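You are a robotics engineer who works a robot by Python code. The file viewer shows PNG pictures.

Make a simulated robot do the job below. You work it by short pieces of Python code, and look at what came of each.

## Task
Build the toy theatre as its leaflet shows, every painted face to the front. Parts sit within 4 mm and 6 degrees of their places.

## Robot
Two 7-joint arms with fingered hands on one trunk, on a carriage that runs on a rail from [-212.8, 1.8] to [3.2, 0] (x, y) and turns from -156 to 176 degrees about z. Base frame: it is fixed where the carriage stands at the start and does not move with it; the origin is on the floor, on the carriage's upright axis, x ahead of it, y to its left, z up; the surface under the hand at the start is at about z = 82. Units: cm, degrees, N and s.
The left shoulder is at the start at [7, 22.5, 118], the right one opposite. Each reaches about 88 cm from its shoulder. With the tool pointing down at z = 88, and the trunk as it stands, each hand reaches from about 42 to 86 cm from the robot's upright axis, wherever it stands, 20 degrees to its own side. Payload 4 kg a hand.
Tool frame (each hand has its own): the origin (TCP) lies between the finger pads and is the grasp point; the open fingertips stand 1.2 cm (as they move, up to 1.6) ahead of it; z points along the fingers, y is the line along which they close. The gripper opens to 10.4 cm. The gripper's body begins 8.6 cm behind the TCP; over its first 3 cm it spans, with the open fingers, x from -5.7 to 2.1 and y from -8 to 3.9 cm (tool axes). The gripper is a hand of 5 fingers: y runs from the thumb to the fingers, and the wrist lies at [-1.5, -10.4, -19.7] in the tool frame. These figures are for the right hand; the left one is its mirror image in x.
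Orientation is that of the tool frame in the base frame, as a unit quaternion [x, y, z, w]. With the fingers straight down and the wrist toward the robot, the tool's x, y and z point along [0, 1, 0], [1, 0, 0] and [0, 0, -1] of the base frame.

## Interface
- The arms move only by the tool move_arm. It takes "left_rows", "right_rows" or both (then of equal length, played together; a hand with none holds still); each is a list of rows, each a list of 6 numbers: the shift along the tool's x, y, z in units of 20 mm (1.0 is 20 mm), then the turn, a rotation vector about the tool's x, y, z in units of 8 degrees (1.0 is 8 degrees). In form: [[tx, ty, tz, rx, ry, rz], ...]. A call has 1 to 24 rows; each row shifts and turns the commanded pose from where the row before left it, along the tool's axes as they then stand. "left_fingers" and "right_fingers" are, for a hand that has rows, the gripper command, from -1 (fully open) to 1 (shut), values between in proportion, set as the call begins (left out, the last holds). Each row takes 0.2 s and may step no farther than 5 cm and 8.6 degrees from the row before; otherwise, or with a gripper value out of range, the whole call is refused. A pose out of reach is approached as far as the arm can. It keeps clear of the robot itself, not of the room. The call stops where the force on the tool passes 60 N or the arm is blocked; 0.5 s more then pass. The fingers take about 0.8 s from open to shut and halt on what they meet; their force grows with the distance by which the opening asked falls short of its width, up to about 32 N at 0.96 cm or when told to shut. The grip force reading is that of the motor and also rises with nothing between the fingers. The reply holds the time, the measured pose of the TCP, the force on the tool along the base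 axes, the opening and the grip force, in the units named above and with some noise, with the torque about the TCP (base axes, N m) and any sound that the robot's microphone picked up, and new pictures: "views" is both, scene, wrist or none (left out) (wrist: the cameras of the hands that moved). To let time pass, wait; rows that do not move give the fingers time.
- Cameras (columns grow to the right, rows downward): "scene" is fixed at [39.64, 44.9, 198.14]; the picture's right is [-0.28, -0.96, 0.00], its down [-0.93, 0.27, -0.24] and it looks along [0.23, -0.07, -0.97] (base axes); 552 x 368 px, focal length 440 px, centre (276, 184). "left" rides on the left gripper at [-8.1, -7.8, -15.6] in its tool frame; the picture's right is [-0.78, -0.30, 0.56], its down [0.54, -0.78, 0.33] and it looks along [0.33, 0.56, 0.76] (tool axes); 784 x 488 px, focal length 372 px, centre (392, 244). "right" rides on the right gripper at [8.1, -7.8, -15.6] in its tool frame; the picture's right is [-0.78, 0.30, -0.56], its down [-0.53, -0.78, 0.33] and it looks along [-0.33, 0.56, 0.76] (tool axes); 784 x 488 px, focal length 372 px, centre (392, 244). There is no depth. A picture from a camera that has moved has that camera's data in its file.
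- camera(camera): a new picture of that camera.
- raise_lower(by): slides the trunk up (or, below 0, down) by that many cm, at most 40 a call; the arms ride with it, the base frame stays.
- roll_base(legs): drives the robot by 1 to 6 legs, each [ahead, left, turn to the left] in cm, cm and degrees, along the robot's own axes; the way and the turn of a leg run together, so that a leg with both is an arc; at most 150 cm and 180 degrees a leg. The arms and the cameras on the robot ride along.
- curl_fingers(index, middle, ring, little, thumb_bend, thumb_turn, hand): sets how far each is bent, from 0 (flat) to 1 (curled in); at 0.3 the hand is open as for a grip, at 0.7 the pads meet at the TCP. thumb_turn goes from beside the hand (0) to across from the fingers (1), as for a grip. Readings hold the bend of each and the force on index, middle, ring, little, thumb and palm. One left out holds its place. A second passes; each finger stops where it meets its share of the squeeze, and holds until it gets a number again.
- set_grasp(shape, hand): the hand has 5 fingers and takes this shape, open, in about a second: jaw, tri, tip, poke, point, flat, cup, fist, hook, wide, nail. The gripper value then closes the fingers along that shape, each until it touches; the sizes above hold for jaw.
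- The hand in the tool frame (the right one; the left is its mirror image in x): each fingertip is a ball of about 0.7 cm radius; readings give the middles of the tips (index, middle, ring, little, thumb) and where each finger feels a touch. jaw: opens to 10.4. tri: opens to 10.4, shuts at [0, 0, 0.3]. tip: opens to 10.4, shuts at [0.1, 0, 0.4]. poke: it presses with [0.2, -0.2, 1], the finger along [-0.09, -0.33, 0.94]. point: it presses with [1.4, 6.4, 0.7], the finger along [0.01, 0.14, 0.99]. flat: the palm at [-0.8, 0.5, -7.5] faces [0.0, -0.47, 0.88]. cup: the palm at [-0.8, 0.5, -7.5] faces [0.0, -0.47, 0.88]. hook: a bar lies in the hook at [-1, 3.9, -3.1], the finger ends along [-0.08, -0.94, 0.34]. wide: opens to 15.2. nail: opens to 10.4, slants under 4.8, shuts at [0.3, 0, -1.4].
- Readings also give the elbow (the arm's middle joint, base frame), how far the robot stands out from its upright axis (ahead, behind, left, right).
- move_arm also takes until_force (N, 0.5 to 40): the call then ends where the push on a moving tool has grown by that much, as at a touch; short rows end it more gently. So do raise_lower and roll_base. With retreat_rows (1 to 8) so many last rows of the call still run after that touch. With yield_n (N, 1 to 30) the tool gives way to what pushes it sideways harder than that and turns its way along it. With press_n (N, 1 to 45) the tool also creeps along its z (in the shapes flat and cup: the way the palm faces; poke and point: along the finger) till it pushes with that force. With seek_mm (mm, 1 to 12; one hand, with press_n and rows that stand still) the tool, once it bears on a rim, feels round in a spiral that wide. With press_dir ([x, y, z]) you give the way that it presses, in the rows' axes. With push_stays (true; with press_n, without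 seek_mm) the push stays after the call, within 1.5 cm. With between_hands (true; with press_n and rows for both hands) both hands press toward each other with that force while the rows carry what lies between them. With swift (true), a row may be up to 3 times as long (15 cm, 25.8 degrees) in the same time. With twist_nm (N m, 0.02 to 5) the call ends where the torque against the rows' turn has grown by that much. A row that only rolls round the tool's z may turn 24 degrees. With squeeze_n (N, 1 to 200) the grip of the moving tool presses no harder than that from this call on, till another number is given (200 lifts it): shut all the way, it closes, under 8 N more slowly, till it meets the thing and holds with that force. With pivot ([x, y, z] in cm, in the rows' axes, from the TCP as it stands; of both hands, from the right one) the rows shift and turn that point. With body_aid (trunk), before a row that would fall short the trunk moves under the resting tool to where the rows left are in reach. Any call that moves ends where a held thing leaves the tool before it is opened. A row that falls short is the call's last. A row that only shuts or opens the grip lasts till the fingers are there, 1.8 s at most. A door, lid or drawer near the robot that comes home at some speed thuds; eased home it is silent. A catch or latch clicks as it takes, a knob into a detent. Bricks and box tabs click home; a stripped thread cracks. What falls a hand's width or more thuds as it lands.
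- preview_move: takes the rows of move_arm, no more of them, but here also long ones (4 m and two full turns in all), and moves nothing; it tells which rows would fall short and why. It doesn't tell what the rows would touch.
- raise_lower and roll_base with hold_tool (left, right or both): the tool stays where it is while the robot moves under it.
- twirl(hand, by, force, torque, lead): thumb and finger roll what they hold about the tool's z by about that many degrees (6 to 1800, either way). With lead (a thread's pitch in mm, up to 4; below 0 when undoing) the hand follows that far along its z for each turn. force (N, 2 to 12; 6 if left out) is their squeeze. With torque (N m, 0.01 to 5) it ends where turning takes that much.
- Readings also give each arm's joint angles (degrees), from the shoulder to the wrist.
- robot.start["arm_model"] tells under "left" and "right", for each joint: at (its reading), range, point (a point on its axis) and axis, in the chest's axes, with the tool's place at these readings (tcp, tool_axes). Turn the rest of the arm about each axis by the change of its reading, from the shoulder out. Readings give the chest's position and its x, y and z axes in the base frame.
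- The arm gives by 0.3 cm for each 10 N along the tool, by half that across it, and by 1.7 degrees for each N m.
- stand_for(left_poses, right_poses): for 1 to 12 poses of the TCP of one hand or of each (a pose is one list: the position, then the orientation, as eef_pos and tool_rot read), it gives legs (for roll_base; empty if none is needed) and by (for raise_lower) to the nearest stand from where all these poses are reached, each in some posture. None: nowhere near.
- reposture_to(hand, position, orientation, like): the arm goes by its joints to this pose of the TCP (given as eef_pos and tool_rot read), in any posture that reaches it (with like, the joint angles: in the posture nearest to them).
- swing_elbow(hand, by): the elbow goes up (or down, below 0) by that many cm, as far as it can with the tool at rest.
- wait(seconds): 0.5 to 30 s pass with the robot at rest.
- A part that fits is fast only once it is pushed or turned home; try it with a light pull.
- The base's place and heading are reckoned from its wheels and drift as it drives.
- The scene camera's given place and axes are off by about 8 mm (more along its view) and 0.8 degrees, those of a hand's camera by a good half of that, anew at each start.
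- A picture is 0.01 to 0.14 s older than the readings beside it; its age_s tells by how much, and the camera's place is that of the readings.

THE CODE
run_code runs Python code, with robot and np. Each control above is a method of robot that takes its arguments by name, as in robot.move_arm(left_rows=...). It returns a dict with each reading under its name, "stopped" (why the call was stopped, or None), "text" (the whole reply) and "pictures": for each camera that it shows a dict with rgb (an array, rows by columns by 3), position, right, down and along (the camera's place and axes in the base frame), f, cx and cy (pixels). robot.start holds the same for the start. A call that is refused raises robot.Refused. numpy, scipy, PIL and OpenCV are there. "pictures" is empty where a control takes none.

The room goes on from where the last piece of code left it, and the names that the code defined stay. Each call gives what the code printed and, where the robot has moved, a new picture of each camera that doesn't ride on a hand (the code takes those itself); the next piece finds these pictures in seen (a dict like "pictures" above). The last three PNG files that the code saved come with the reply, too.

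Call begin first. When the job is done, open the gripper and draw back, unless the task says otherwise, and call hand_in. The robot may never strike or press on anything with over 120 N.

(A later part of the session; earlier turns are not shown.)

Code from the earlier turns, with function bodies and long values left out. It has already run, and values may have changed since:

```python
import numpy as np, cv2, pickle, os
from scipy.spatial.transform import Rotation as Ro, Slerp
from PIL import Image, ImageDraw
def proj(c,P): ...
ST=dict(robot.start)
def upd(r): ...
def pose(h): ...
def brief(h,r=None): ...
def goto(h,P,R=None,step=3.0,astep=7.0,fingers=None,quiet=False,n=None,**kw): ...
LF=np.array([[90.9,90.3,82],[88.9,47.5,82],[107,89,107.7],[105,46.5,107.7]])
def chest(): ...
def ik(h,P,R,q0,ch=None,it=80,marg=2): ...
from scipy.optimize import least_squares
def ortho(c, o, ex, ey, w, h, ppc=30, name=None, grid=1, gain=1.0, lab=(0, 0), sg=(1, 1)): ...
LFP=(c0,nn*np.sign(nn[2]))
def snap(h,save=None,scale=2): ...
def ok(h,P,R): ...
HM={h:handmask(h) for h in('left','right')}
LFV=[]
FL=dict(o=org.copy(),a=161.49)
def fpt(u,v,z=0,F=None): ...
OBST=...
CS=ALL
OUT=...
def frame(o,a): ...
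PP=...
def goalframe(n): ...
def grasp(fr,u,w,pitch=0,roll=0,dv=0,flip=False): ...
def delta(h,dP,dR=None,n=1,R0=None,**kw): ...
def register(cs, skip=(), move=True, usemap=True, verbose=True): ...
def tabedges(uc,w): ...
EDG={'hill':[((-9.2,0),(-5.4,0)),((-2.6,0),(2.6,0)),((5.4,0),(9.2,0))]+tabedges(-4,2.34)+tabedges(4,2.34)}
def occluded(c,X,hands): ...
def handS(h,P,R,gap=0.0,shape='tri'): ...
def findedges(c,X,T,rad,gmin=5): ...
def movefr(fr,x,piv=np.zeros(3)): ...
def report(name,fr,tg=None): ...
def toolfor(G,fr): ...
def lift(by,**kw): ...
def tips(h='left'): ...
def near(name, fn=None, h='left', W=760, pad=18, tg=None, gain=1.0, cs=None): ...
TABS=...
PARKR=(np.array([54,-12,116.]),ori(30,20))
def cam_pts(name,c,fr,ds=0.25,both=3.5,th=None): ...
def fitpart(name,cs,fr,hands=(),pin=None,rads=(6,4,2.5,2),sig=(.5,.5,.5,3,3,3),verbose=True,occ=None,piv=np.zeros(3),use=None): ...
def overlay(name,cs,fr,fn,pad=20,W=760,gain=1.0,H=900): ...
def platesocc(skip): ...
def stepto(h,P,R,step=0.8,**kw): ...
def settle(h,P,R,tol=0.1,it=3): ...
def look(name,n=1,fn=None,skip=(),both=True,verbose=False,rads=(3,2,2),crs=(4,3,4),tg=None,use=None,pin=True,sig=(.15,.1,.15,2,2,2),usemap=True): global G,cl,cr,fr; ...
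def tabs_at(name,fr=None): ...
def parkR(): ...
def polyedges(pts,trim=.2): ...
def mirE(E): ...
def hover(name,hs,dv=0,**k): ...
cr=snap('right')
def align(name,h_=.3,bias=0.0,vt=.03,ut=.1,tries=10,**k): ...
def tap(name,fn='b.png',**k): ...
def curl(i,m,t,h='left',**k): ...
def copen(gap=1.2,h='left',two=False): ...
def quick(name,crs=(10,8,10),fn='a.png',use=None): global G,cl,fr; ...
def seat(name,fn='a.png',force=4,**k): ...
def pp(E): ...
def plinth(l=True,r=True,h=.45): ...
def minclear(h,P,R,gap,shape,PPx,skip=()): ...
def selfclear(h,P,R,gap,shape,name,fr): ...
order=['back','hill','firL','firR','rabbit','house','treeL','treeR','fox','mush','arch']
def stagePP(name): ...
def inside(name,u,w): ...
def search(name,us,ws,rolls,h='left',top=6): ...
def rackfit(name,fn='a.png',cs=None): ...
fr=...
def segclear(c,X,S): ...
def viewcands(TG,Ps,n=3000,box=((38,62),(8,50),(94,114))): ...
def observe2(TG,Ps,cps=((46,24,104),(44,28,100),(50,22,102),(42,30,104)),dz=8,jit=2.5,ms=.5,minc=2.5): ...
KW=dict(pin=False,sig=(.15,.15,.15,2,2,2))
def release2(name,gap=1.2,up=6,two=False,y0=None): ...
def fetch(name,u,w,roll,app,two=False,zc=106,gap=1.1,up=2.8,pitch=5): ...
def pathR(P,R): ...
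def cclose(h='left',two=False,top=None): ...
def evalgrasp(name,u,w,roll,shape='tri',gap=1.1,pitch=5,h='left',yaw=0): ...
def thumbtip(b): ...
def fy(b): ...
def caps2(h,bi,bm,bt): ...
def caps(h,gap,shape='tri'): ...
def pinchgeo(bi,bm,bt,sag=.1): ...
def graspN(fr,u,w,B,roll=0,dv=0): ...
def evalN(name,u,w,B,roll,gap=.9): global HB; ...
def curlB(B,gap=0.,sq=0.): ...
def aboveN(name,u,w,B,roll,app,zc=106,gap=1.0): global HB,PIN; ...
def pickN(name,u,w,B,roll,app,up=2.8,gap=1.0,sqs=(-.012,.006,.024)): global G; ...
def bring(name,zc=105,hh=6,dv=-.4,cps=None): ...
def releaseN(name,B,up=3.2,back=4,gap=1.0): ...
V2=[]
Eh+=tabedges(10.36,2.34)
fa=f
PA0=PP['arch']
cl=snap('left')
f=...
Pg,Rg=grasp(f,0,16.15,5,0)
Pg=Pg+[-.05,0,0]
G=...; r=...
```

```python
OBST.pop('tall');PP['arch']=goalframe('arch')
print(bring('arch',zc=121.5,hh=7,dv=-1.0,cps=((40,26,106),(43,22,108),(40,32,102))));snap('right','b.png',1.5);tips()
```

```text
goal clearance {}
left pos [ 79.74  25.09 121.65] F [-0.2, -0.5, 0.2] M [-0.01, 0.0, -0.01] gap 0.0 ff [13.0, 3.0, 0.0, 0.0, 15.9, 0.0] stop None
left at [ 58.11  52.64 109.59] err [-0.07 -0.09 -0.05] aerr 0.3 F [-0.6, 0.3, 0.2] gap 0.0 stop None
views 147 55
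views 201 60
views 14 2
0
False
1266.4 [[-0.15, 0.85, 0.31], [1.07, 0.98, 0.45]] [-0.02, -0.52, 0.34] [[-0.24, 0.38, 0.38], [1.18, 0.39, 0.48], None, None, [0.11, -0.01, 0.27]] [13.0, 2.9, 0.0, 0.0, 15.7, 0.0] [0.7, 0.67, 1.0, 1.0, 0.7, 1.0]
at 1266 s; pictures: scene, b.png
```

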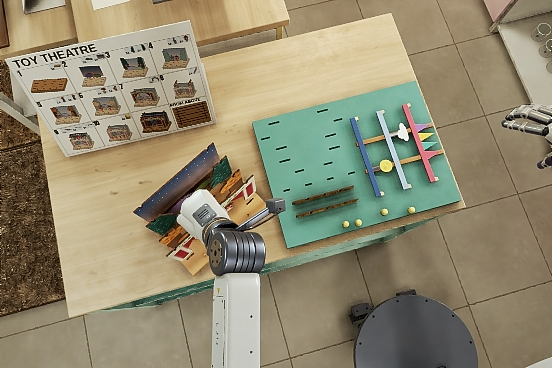

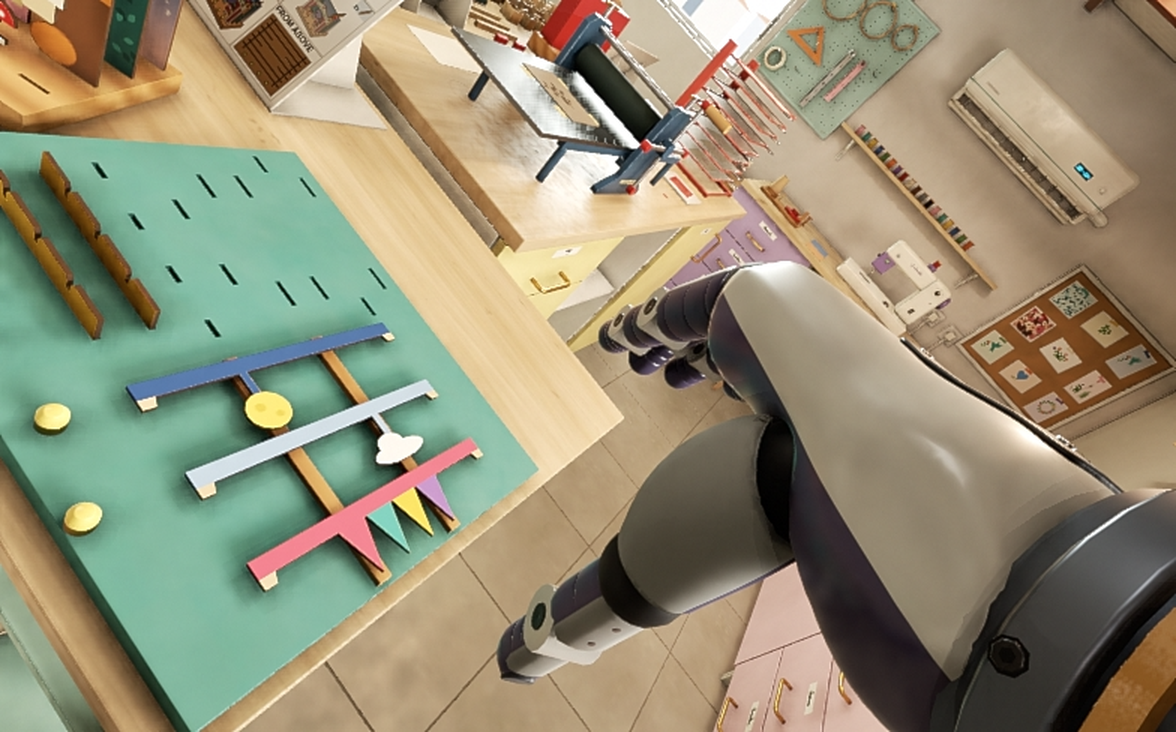

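```python
PP.pop('arch');THEATRE_H=28
P,R=toolfor(G,goalframe('arch'));TG=[fpt(t+s,-6.75,0) for t in TABS['arch'] for s in(-1.3,1.3)]+[fpt(-10.4,-7,4),fpt(10.4,-7,4)]
if observe2(TG,[(P+[0,0,2],R)],cps=((40,26,104),(40,32,102),(37,30,106)),dz=9):
    look('arch',crs=(3,3,4),pin=False,sig=(.2,.2,.2,2,2,2),fn='a.png',verbose=True);snap('right','b.png',1.5)
```

```text
views 95 46
views 13 3
views 104 34
83
right at [59.5  28.22 99.09] err [ 0.1  -0.23  0.12] aerr 0.2 F [-0.5, -0.7, -0.1] gap 10.19 stop None
observer [ 41.31  24.27 105.82] [ 17.41 -36.11  21.44] 11.296987358437194
reg: slots [2, 2] map [285, 58] rms [0.09, 0.2] floor d [-0.04 -0.01  0.    0.08] views [[-0.02, 0.03, -0.0, 0.08, -0.03, -0.0], [0.04, 0.11, -0.05, 0.05, -0.05, -0.06]]
  left n 529 per edge {0: 1.2, 1: 0.1, 2: -0.8, 3: 0.1, 4: -0.4, 5: -0.4, 6: -1.1, 7: -1.3, 8: 0.2, 9: 0.0, 10: 1.0, 11: -0.3, 12: 0.2, 13: -1.3, 14: -0.0, 15: 0.3, 16: 0.2, 17: 0.4, 18: 0.4, 19: -0.4, 20: -0.3, 21: 0.0, 23: 0.1, 24: -1.2, 25: 0.6, 26: 0.3, 27: 0.5, 28: 0.6, 29: -0.3, 30: -1.0, 31: -0.6, 33: -0.4, 103: -0.0, 104: -0.1, 105: -0.5, 117: -0.2, 120: -0.4, 121: -0.5, 131: -0.8}
  right n 220 per edge {0: 0.5, 1: -0.0, 2: 0.1, 3: -0.6, 4: -0.0, 6: -1.4, 7: -1.1, 8: -0.9, 9: -0.3, 10: 0.2, 11: -0.2, 12: -0.0, 13: -1.1, 14: -1.3, 15: 0.5, 16: 0.8}
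arch tab tip du,dv,h [ 0.19 -0.7   6.93] tilt(u) roll(v) yaw [ 0.84 -0.31  1.1 ]
at 1270 s; pictures: scene, a.png, b.png
```

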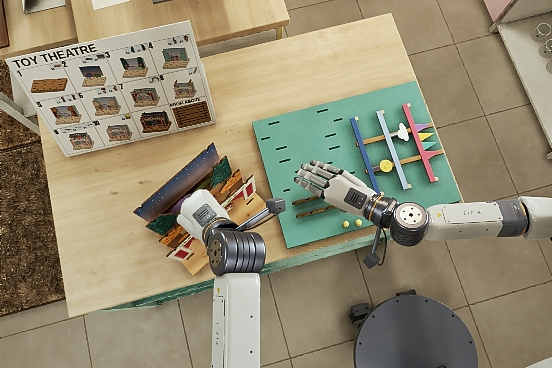

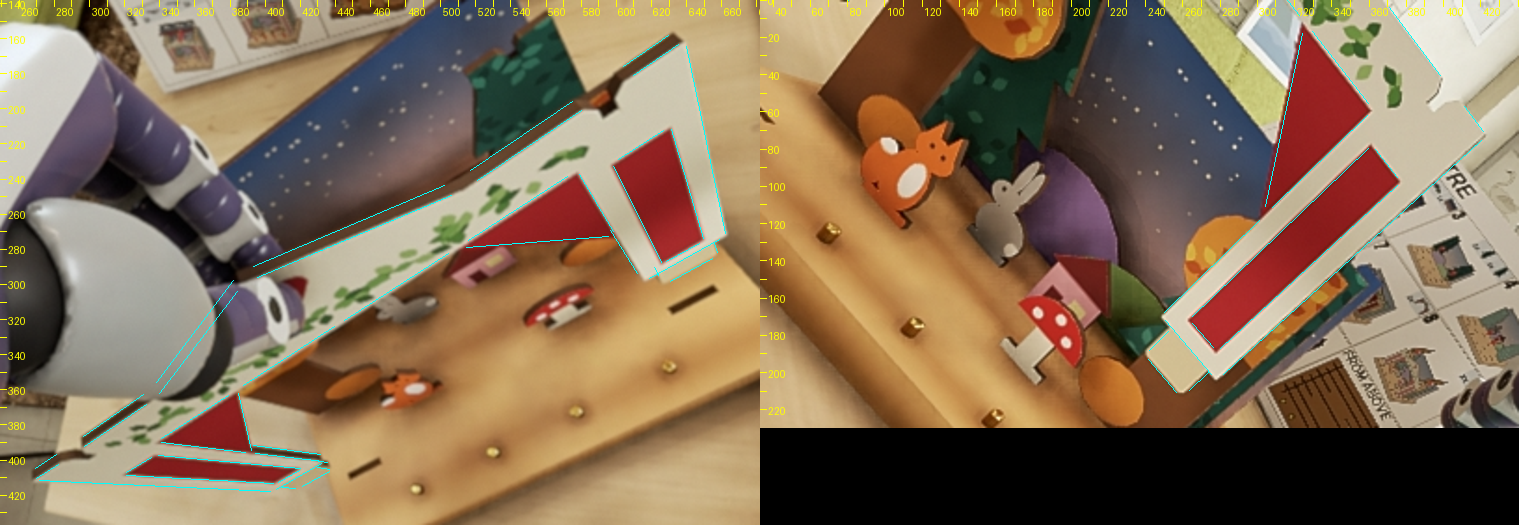

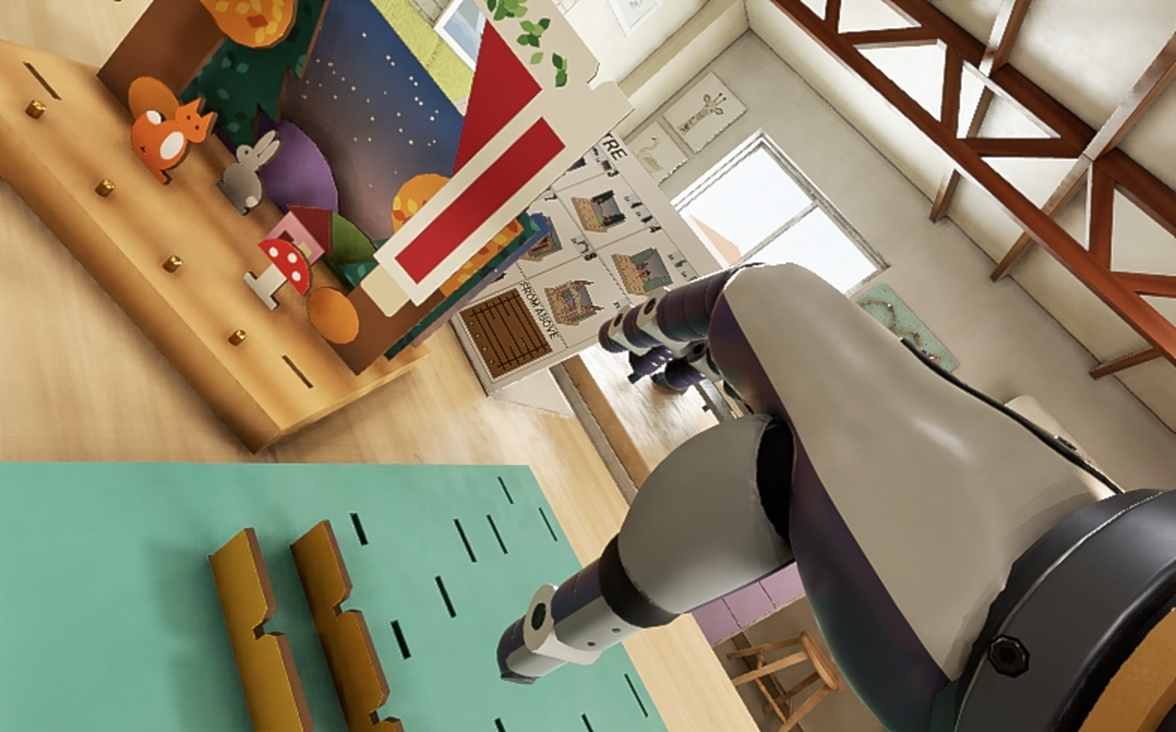

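```python
SETS=[([cl,cr],fr)]
hover('arch',[6.5,4],dv=-.4,crs=(2,2,2),**KW);SETS.append(([cl,cr],fr));hover('arch',[2.1],dv=-.1,crs=(2,2,2),**KW);SETS.append(([cl,cr],fr))
def refine(name,sets,share,sig=.08,rad=2.5,fixed=()):
    E=EDG[name];ids=sorted(set(share));D=[]
    for j,(cs,f) in enumerate(sets):
        for c in cs:
            Pn,Tn,Id=cam_pts(name,c,f);X=f[0]+Pn@f[1].T;q,n,g=findedges(c,X,Tn@f[1].T,rad)
            g&=~occluded(c,X,[handS('left',cs[0]['TP'],cs[0]['TR'])])&~platesocc([name])(c,X)
            if c['h']=='right': uv=proj(c,X).astype(int).clip(0,[783,487]);g&=HM['right'][uv[:,1],uv[:,0]]>0
            D.append((j,c,q[g],n[g],Pn[g],np.c_[Tn[g,2],0*Tn[g,0],-Tn[g,0]],np.array([ids.index(share[k%100]) for k in Id[g]],int)))
    def res(x,part=False):
        off=x[:len(ids)];r=[]
        for j,c,q,n,Pn,Nn,I in D:
            o,M=movefr(sets[j][1],x[len(ids)+6*j:len(ids)+6*j+6],np.zeros(3));r.append(((proj(c,o+(Pn+Nn*off[I,None])@M.T)-q)*n).sum(1)/.35)
        if part:return [round(float(np.median(np.abs(a))*.35),2) for a in r]
        return np.concatenate(r+[off/np.array([.003 if i in fixed else sig for i in ids])*3,x[len(ids):]/.3])
    x0=np.zeros(len(ids)+6*len(sets));s=least_squares(res,x0,loss='soft_l1',f_scale=1.5);print(res(x0,True),res(s.x,True));print(dict(zip(ids,s.x[:len(ids)].round(2).tolist())),s.x[len(ids):].reshape(-1,6).round(2))
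    N=[]
    for k,e in enumerate(E):
        a,b=np.array(e[0],float),np.array(e[1],float);t=(b-a)/np.linalg.norm(b-a);d=np.array([t[1],-t[0]])*s.x[ids.index(share[k])];N.append((tuple(a+d),tuple(b+d),*e[2:]))
    return N
n_=len(Eh);EA=refine('arch',SETS+[([V2[0]],fa)],list(range(n_))*2,fixed=(1,2));overlay('arch',[cl,cr],fr,'a.png');near('arch','b.png',cs=[cl,cr]);
```

```text
arch tab tip du,dv,h [-0.2  -0.42  6.54] tilt(u) roll(v) yaw [0.07 0.43 0.01]
arch tab tip du,dv,h [-0.   -0.3   3.95] tilt(u) roll(v) yaw [ 0.03 -0.15  0.09]
arch tab tip du,dv,h [ 0.17 -0.14  2.08] tilt(u) roll(v) yaw [-0.13 -0.24  0.01]
[0.41, 0.39, 0.42, 0.42, 0.46, 0.43, 0.31] [0.25, 0.22, 0.24, 0.24, 0.26, 0.26, 0.19]
{0: -0.09, 1: 0.0, 2: 0.07, 3: 0.05, 4: 0.05, 5: 0.11, 6: 0.03, 7: 0.07, 8: 0.05, 9: 0.05, 10: -0.03, 11: -0.04, 12: 0.06, 13: 0.08, 14: 0.03, 15: -0.07, 16: -0.0} [[-0.03  0.03 -0.04  0.1  -0.18 -0.17]
 [-0.03  0.02 -0.03  0.08 -0.15 -0.16]
 [-0.04  0.04 -0.04  0.16 -0.1  -0.13]
 [-0.04  0.2  -0.01 -0.01  0.04  0.03]]
at 1275 s; pictures: scene, a.png, b.png
```

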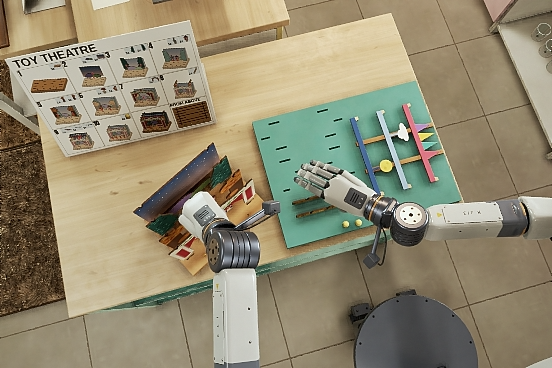

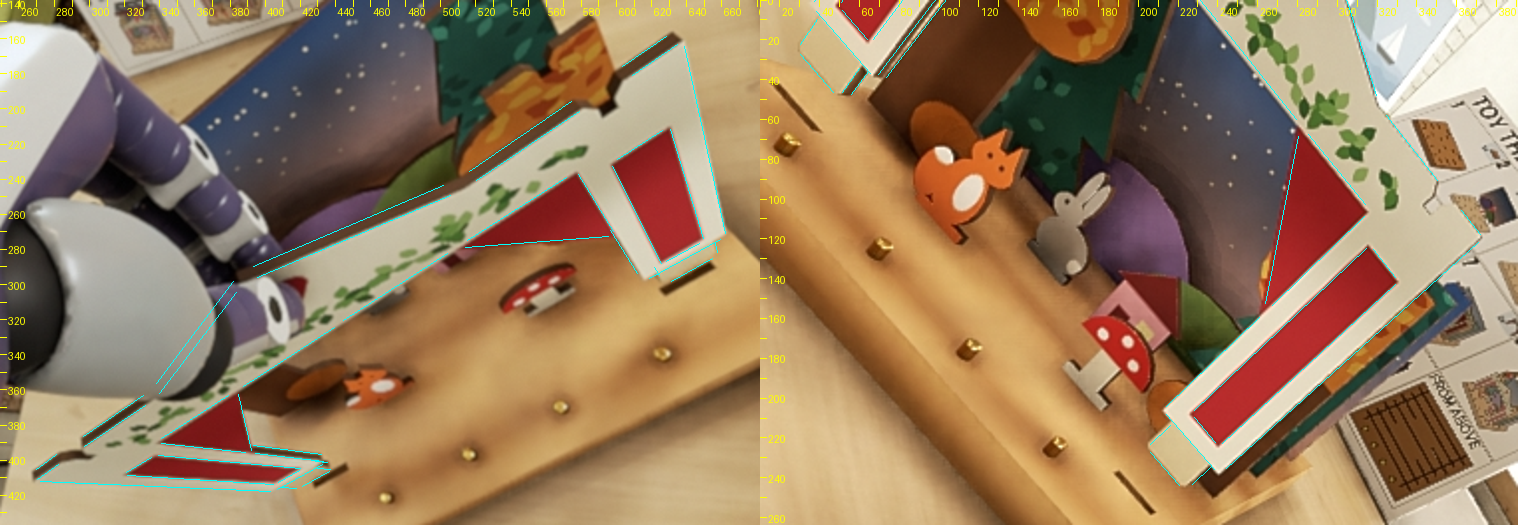

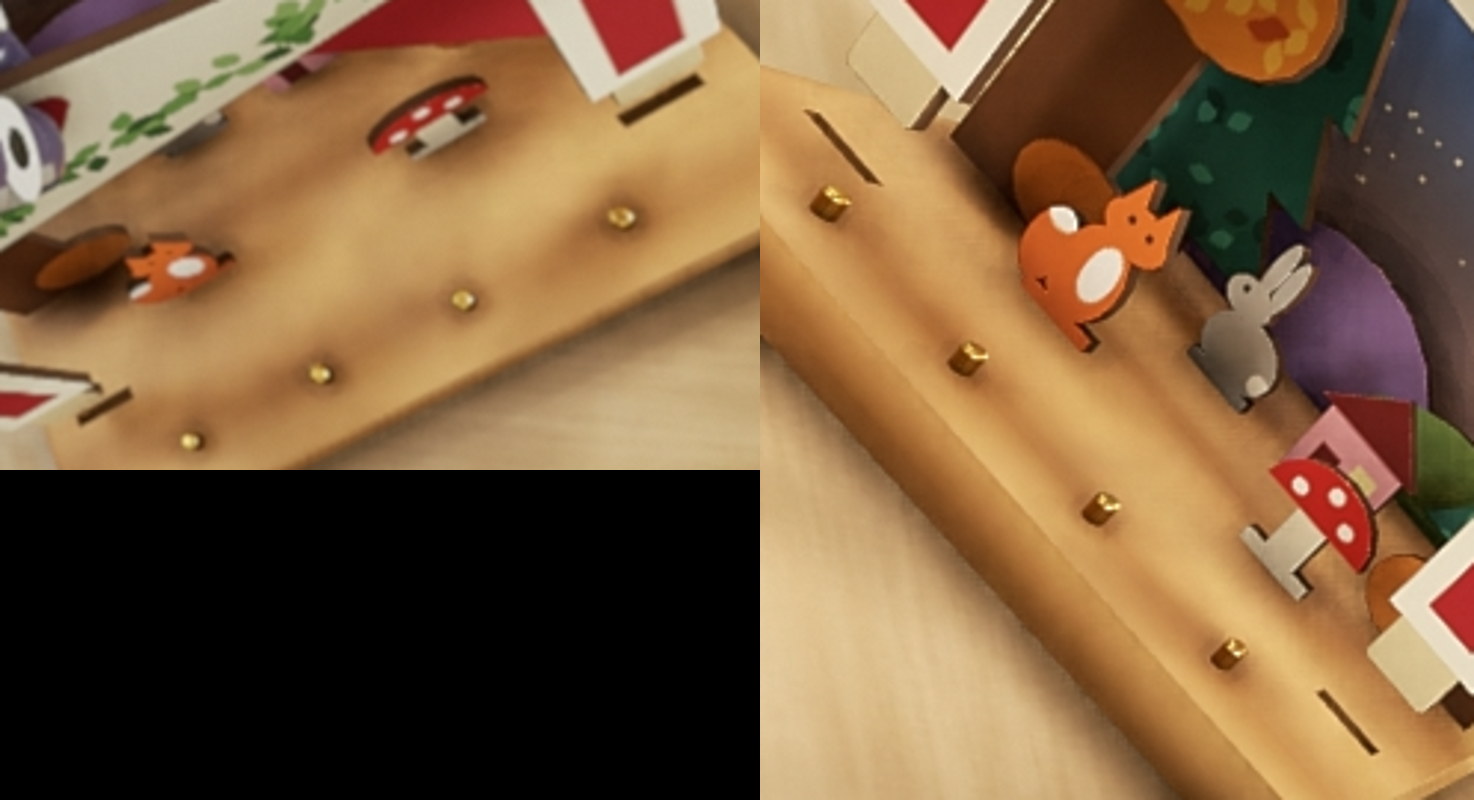

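```python
EDG['arch']=EA
Fs=[]
for i in range(3):
    look('arch',crs=None,**KW);Fs.append(np.r_[FL['o'],FL['a']])
print(np.array(Fs));m=np.mean(Fs,0);FL.update(o=m[:3],a=m[3])
KA=dict(KW,skip=(12,13))
hover('arch',[1.0],crs=None,**KA);print(tabs_at('arch'))
print(align('arch',**KA));print(tabs_at('arch'));print(FL);print(tap('arch',**KA));print(tabs_at('arch'))
```

```text
arch tab tip du,dv,h [ 0.13 -0.08  2.06] tilt(u) roll(v) yaw [ 0.02 -0.35 -0.15]
arch tab tip du,dv,h [ 0.12 -0.08  2.07] tilt(u) roll(v) yaw [ 0.06 -0.38 -0.15]
arch tab tip du,dv,h [ 0.13 -0.08  2.06] tilt(u) roll(v) yaw [ 0.06 -0.37 -0.13]
[[65.14 56.48 84.39 27.82]
 [65.14 56.48 84.39 27.81]
 [65.14 56.47 84.39 27.79]]
arch tab tip du,dv,h [-0.03 -0.18  1.02] tilt(u) roll(v) yaw [-0.25 -0.03 -0.11]
[[-0.03 -0.16  1.02]
 [-0.03 -0.2   1.03]]
arch tab tip du,dv,h [ 0.01 -0.02  0.52] tilt(u) roll(v) yaw [-0.28 -0.03 -0.08]
arch tab tip du,dv,h [0.   0.02 0.24] tilt(u) roll(v) yaw [-0.26 -0.05 -0.09]
arch tab tip du,dv,h [0.   0.02 0.25] tilt(u) roll(v) yaw [-0.19 -0.08 -0.1 ]
arch tab tip du,dv,h [-0.    0.04  0.33] tilt(u) roll(v) yaw [-0.23 -0.06 -0.07]
arch tab tip du,dv,h [-0.01  0.04  0.33] tilt(u) roll(v) yaw [-0.22 -0.07 -0.1 ]
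arch tab tip du,dv,h [0.   0.04 0.32] tilt(u) roll(v) yaw [-0.23 -0.09 -0.1 ]
arch tab tip du,dv,h [ 0.08 -0.03  0.3 ] tilt(u) roll(v) yaw [-0.21 -0.07 -0.07]
arch tab tip du,dv,h [-0.08 -0.03  0.28] tilt(u) roll(v) yaw [-0.22 -0.04 -0.06]
arch tab tip du,dv,h [-0.08 -0.03  0.27] tilt(u) roll(v) yaw [-0.23 -0.02 -0.02]
arch tab tip du,dv,h [-0.01  0.03  0.27] tilt(u) roll(v) yaw [-0.27 -0.01 -0.05]
False
[[-0.01  0.04  0.27]
 [-0.01  0.02  0.27]]
{'o': array([65.14, 56.48, 84.39]), 'a': np.float64(27.8053536434256)}
tap True [-0.5, 0.4, -0.3]
arch tab tip du,dv,h [ 0.04 -0.01 -0.18] tilt(u) roll(v) yaw [-0.38  0.06 -0.1 ]
False
[[ 0.04  0.01 -0.17]
 [ 0.04 -0.03 -0.19]]
at 1292 s; pictures: scene, b.png
```

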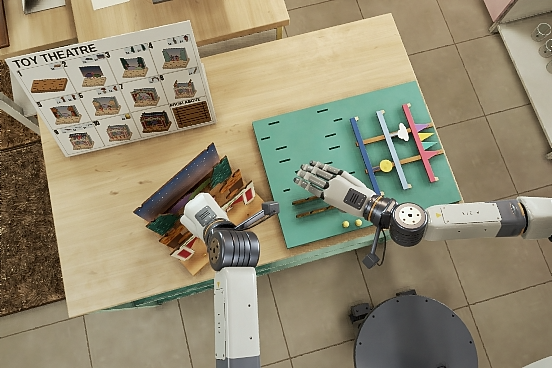

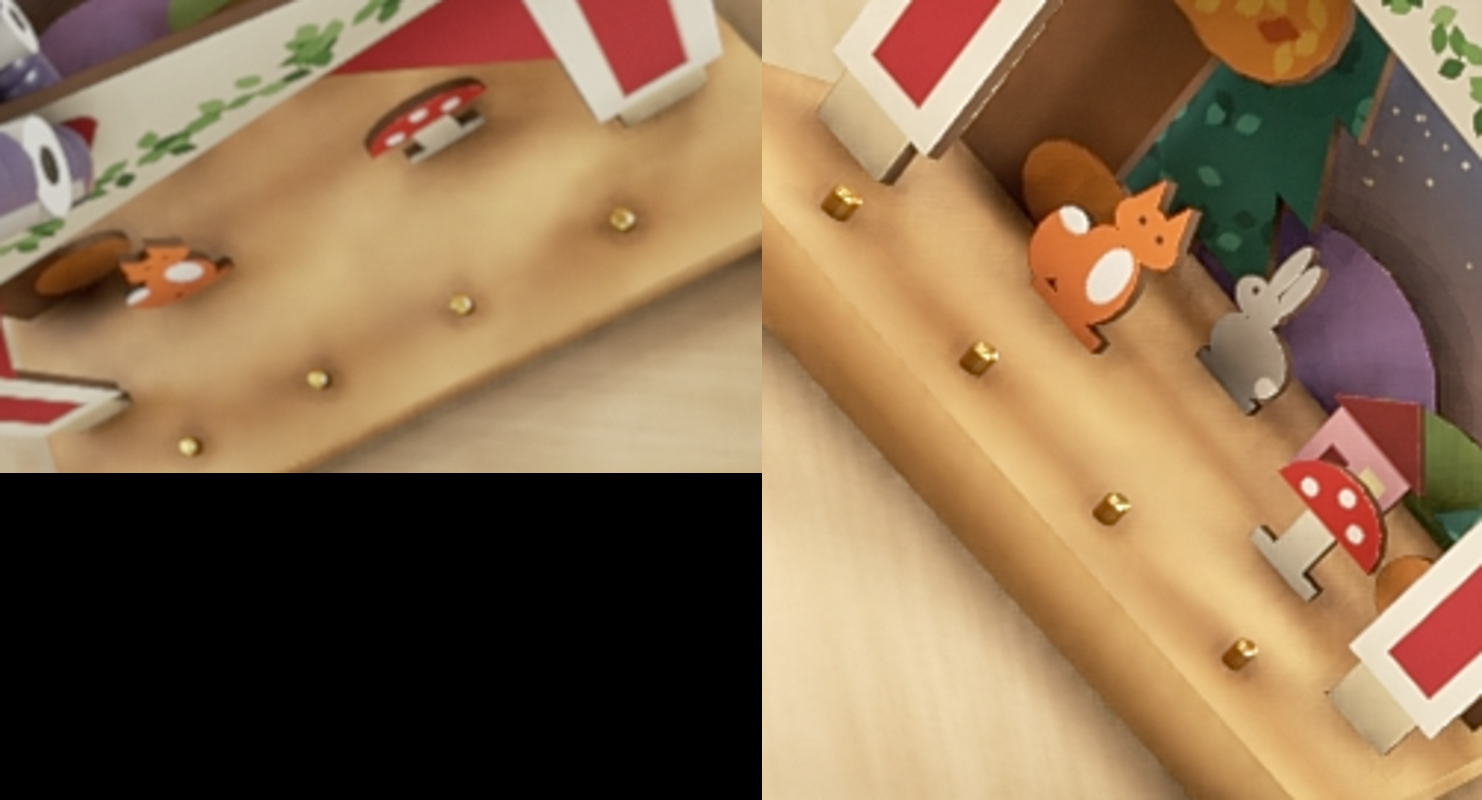

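```python
r=lift(-.45,until_force=2.5);print(r['stopped'],r['left_contact_force'])
b,a=look('arch',n=0,use=lambda P:P[:,2]>-.5,crs=None,**KA);print(tabs_at('arch'))
if tabs_at('arch')[:,2].max()<-.4:
    res=seat('arch',force=4,**KA);print(res,tabs_at('arch'));brief('left');tips()
near('arch','b.png',cs=[cl,cr]);
```

```text
None [-0.4, 0.5, -0.8]
arch tab tip du,dv,h [ 0.05 -0.03 -0.64] tilt(u) roll(v) yaw [-0.42  0.08 -0.08]
[[ 0.05 -0.02 -0.63]
 [ 0.05 -0.05 -0.66]]
arch tab tip du,dv,h [ 0.05 -0.03 -0.64] tilt(u) roll(v) yaw [-0.42  0.08 -0.08]
moved [ 0.12 -0.04 -1.26] F [-0.09  0.22 -0.15] M [ 0.02 -0.01  0.01] None
moved [0. 0. 0.] F [-0.51 -0.04  3.07] M [-0.    0.01 -0.01] None
arch tab tip du,dv,h [ 0.04 -0.04 -1.82] tilt(u) roll(v) yaw [-0.51  0.05 -0.03]
True [[ 0.04 -0.04 -1.81]
 [ 0.04 -0.05 -1.83]]
left pos [ 59.09  53.01 100.89] F [0.1, 0.9, 3.3] M [0.0, -0.04, -0.01] gap 0.0 ff [13.3, 3.0, 0.1, 0.0, 16.4, 0.0] stop None
1297.3 [[-0.15, 0.85, 0.31], [1.07, 0.98, 0.45]] [-0.02, -0.52, 0.34] [[-0.19, 0.38, 0.29], [1.26, 0.36, 0.54], None, None, [0.1, 0.05, 0.32]] [13.3, 3.0, 0.1, 0.0, 16.4, 0.0] [0.7, 0.67, 1.0, 1.0, 0.7, 1.0]
at 1297 s; pictures: scene, a.png, b.png
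```

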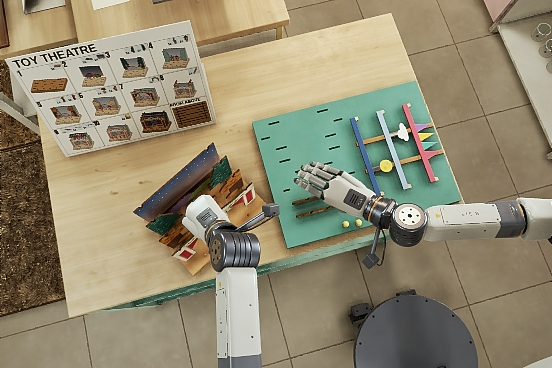

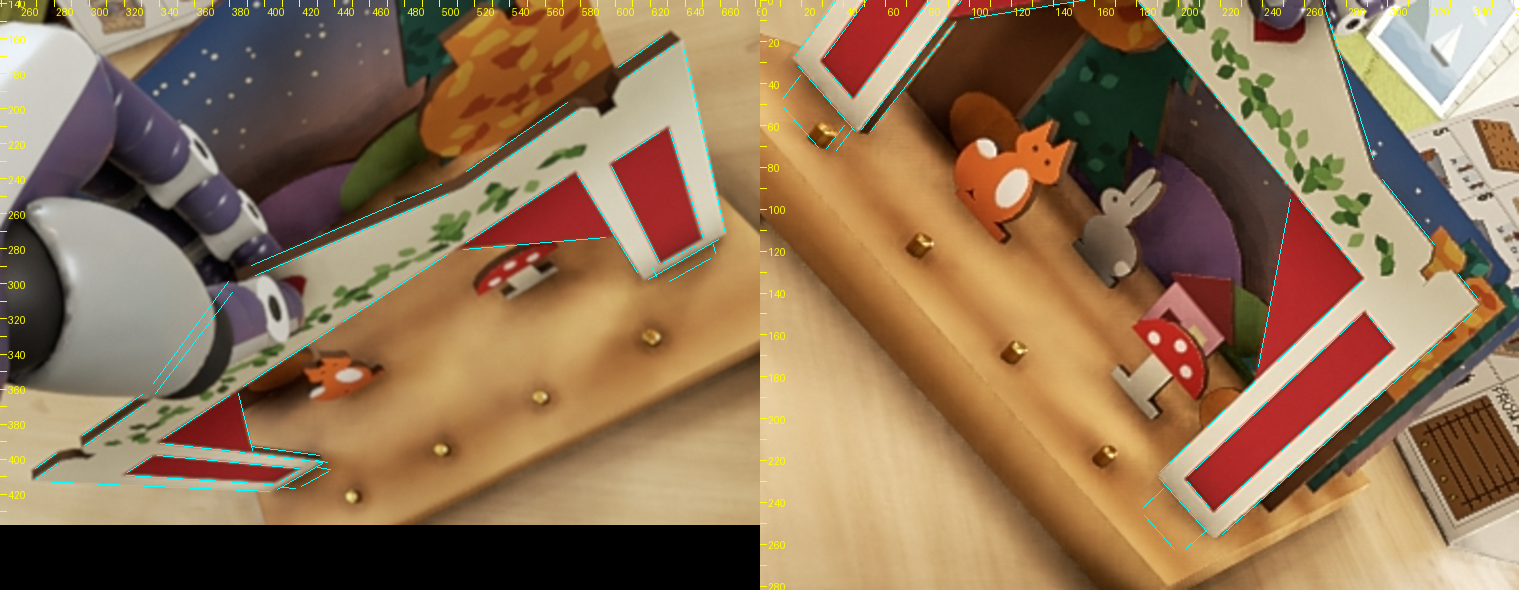

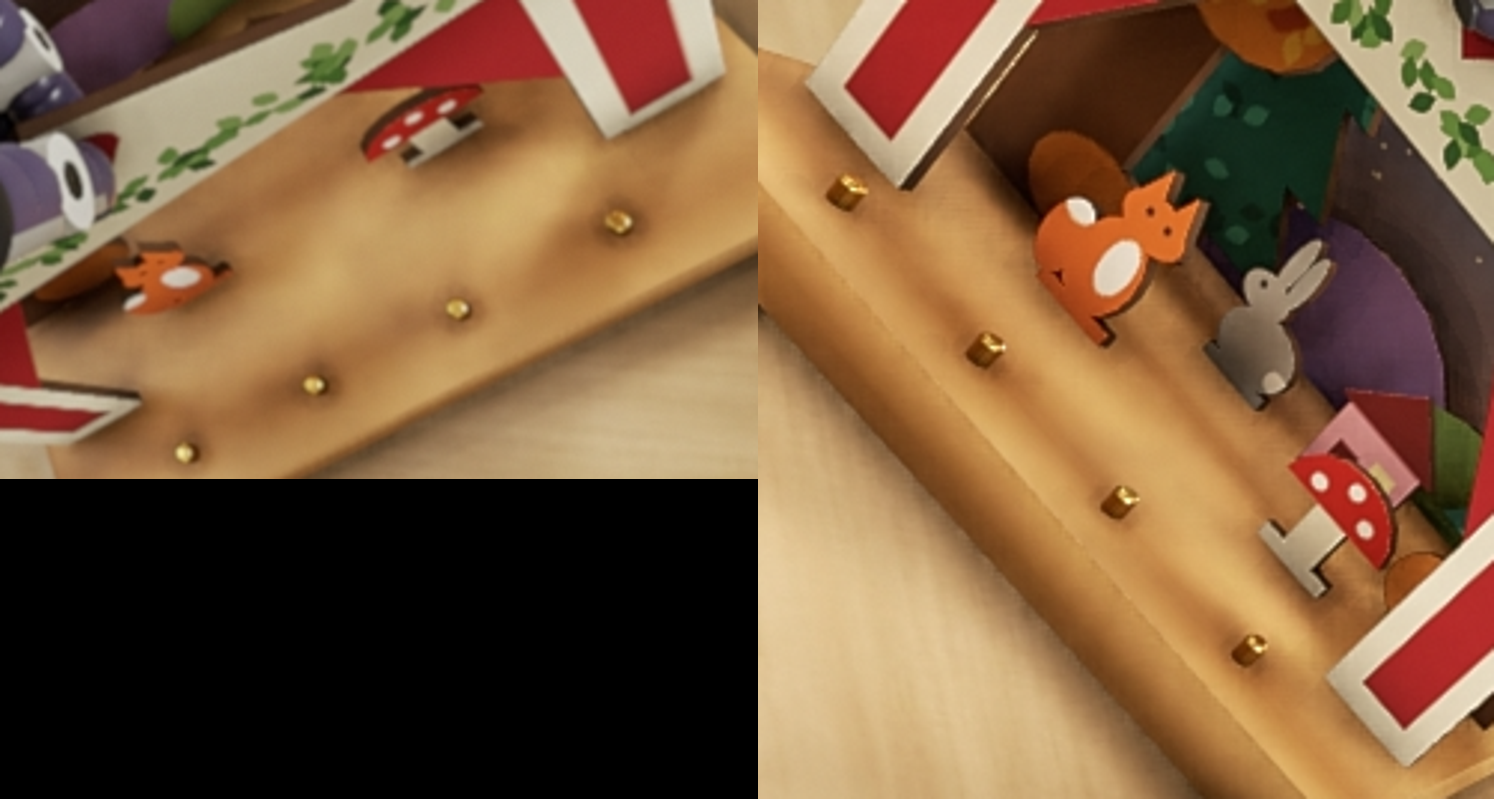

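```python
release2('arch',gap=1.3,up=5);THEATRE_H=18
for n in order: PP[n]=goalframe(n)
_register=register
def register(cs,skip=(),move=True,usemap=True,verbose=True): return _register(cs,tuple(range(14)),move,usemap,verbose)
cl=snap('left','a.png',1.6);cr=snap('right','b.png',1.5);register([cl,cr])
HH=[handS('left',cl['TP'],cl['TR'],1.4)];ACT={}
for n in('arch','treeL','treeR','firL','firR','back'):
    f=fitpart(n,[cl,cr],goalframe(n),HH,sig=(.05,.03,.05,2,.3,.5),rads=(4,2,2),occ=platesocc([n]),use=lambda P:P[:,2]>-.01,verbose=False);report(n,f);ACT[n]=f
```

```text
y0 0.1975 0.6348076923076923 0.6651923076923076
left pos [ 59.07  53.12 100.62] F [-0.1, 0.1, -0.5] M [0.0, 0.04, 0.0] gap 1.49 ff [0.0, 0.0, 0.0, 0.0, 0.0, 0.0] stop None
1299.4 [[-0.56, 1.65, 0.42], [0.96, 1.64, 0.36]] [0.01, -1.3, 0.26] [[-0.19, 0.38, 0.29], [1.26, 0.36, 0.54], None, None, [0.1, 0.05, 0.32]] [0.0, 0.0, 0.0, 0.0, 0.0, 0.0] [0.63, 0.63, 1.0, 1.0, 0.67, 1.0]
left pos [ 59.07  53.15 105.84] F [0.3, -0.5, -0.1] M [0.0, 0.0, 0.0] gap 1.49 ff [0.0, 0.0, 0.1, 0.1, 0.0, 0.0] stop None
reg: slots [0, 0] map [238, 102] rms [] floor d [0. 0. 0. 0.] views [[-0.03, -0.04, -0.07, -0.03, 0.04, -0.04], [0.02, 0.09, 0.07, 0.02, -0.02, -0.05]]
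arch tab tip du,dv,h [ 0.01  0.06 -1.72] tilt(u) roll(v) yaw [-0.42  0.46 -0.24]
treeL tab tip du,dv,h [ 0.03 -0.02 -1.78] tilt(u) roll(v) yaw [-0.65 -0.24  0.1 ]
treeR tab tip du,dv,h [ 0.01 -0.01 -1.85] tilt(u) roll(v) yaw [-0.17  0.13  0.29]
firL tab tip du,dv,h [ 0.03  0.1  -1.71] tilt(u) roll(v) yaw [ 2.81 -0.29  0.08]
firR tab tip du,dv,h [ 0.02  0.03 -1.76] tilt(u) roll(v) yaw [ 0.12 -0.07 -0.91]
back tab tip du,dv,h [ 0.06 -0.   -1.81] tilt(u) roll(v) yaw [-0.18  0.11  0.12]
at 1303 s; pictures: scene, a.png, b.png
```

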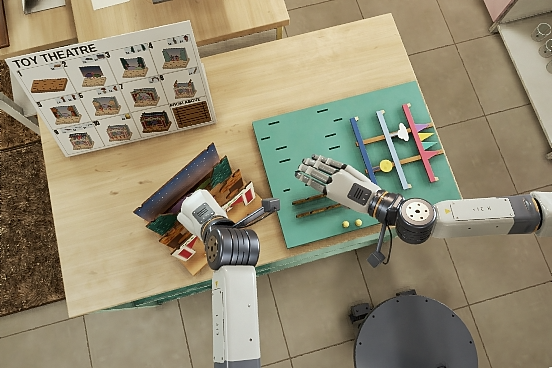

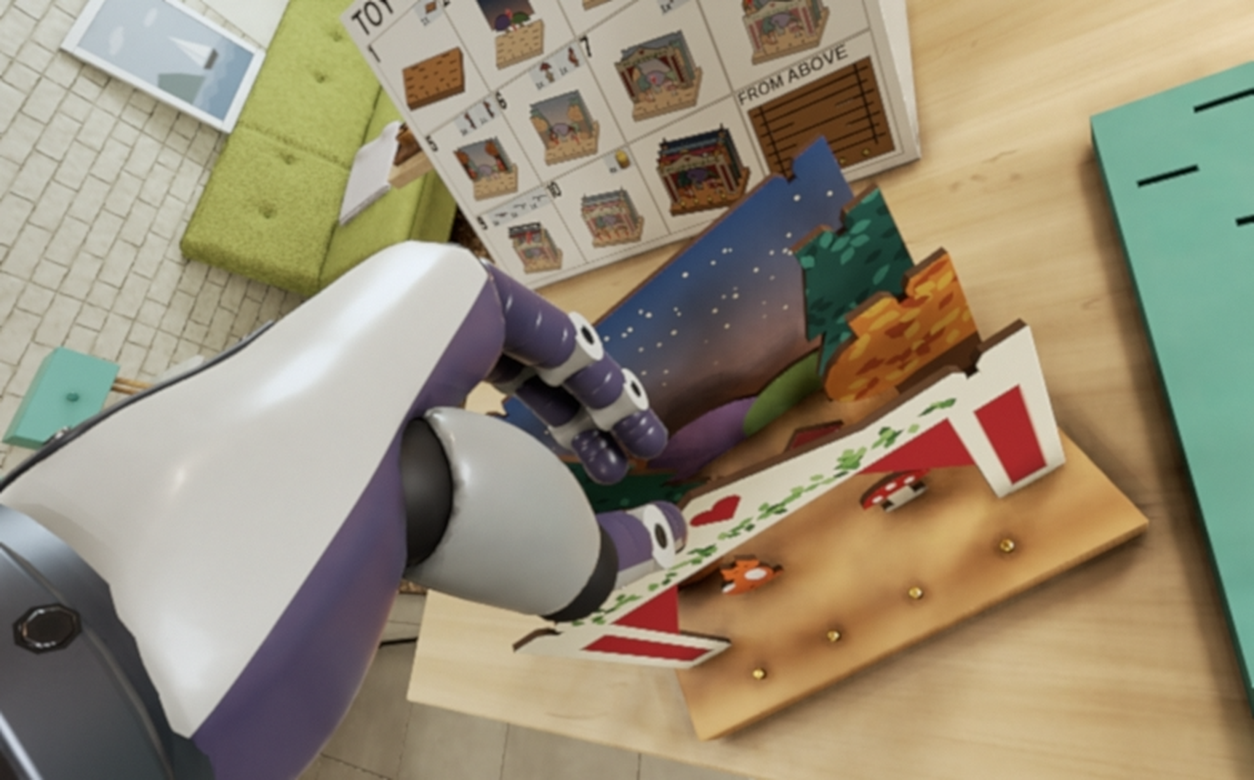

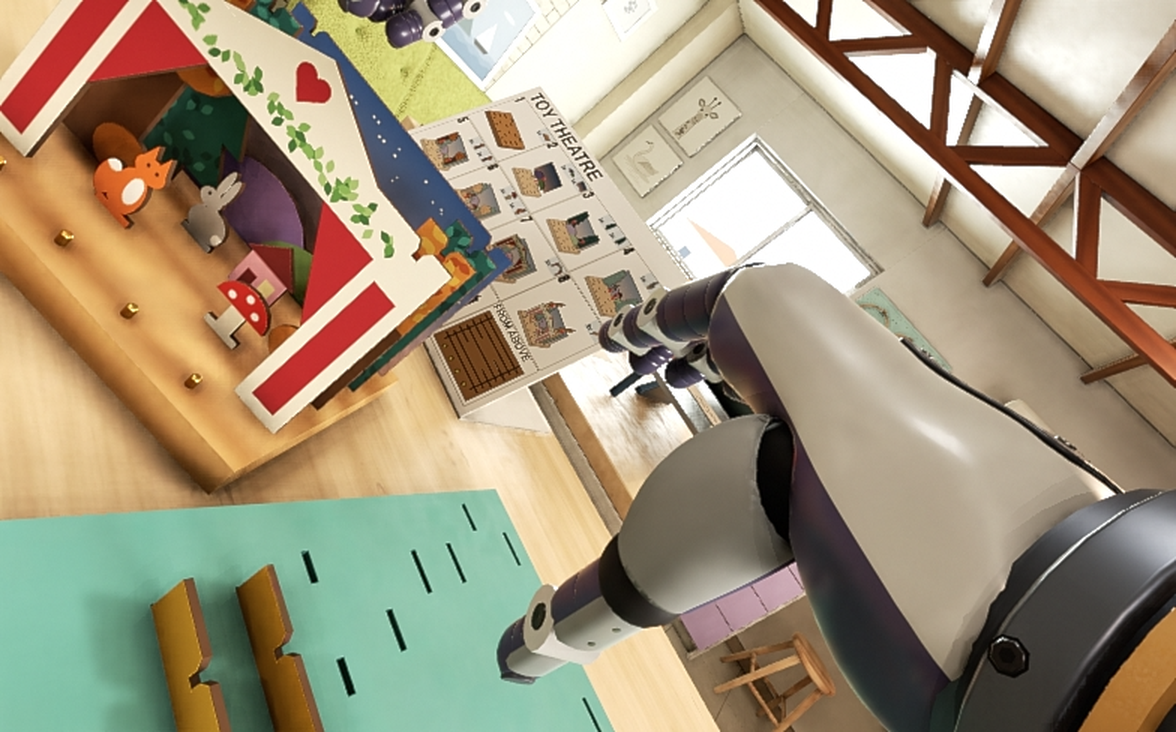

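```python
for side in(-10,10):
    gf_=frame(fpt(side,0,14),FL['a']+90)
    for roll in(0,-15,-25,-35):
        P,R=grasp(gf_,0,2.3,5,roll);q,e=ik('left',P,R,ST['left_joint angles']);print(side,roll,q.round(0),round(e,2))
for roll in(-15,-25,-35):
    P,R=grasp(PP['rail1'],0,1.3,5,roll);q,e=ik('left',P,R,ST['left_joint angles']);print(roll,q.round(0),round(e,2))
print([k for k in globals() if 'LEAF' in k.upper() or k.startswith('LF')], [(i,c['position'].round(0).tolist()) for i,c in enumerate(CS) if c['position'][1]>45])
```

```text
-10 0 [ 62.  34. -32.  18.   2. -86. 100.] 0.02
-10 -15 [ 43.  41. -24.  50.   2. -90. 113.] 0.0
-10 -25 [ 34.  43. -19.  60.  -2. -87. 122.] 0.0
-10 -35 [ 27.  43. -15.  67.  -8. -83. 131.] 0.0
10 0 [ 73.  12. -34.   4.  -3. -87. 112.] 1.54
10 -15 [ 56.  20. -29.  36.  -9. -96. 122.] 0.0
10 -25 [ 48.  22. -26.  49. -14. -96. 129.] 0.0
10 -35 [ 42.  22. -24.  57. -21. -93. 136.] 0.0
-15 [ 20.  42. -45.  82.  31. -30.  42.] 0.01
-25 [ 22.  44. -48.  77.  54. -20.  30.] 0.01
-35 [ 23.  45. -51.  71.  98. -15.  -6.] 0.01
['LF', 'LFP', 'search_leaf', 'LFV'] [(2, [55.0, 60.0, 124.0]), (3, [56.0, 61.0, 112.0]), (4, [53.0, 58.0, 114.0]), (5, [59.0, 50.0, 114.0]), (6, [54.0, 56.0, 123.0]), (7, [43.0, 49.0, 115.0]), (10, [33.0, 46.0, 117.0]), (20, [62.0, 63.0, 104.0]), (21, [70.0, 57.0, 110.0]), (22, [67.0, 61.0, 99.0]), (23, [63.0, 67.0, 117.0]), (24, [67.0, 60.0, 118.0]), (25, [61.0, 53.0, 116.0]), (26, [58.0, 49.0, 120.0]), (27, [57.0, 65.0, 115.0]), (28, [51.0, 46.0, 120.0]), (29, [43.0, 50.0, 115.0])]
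at 1303 s; pictures: none, as the robot has not moved
```

```python
print(LF.round(1));c0_,nn_=LFP
ex=np.cross([0,0,1.],nn_);ex/=np.linalg.norm(ex);ey=np.cross(ex,nn_);print(ex,ey)
A=np.array([[(p-c0_)@ex,(p-c0_)@ey] for p in LF]);print(A.round(1));lo=A.min(0);hi=A.max(0)
ims=[ortho(c,c0_+ex*lo[0]+ey*lo[1],ex,ey,hi[0]-lo[0],hi[1]-lo[1],36,grid=0) for c in LFV]
for i,n in enumerate('abc'): Image.fromarray(ims[i]).save(n+'.png')
```

```text
[[ 90.9  90.3  82. ]
 [ 88.9  47.5  82. ]
 [107.   89.  107.7]
 [105.   46.5 107.7]]
[-0.03 -1.    0.  ] [-0.5   0.02 -0.87]
[[-26.2  13.2]
 [ 16.6  13.5]
 [-25.4 -17.2]
 [ 17.1 -16.8]]
at 1303 s; pictures: a.png, b.png, c.png
```

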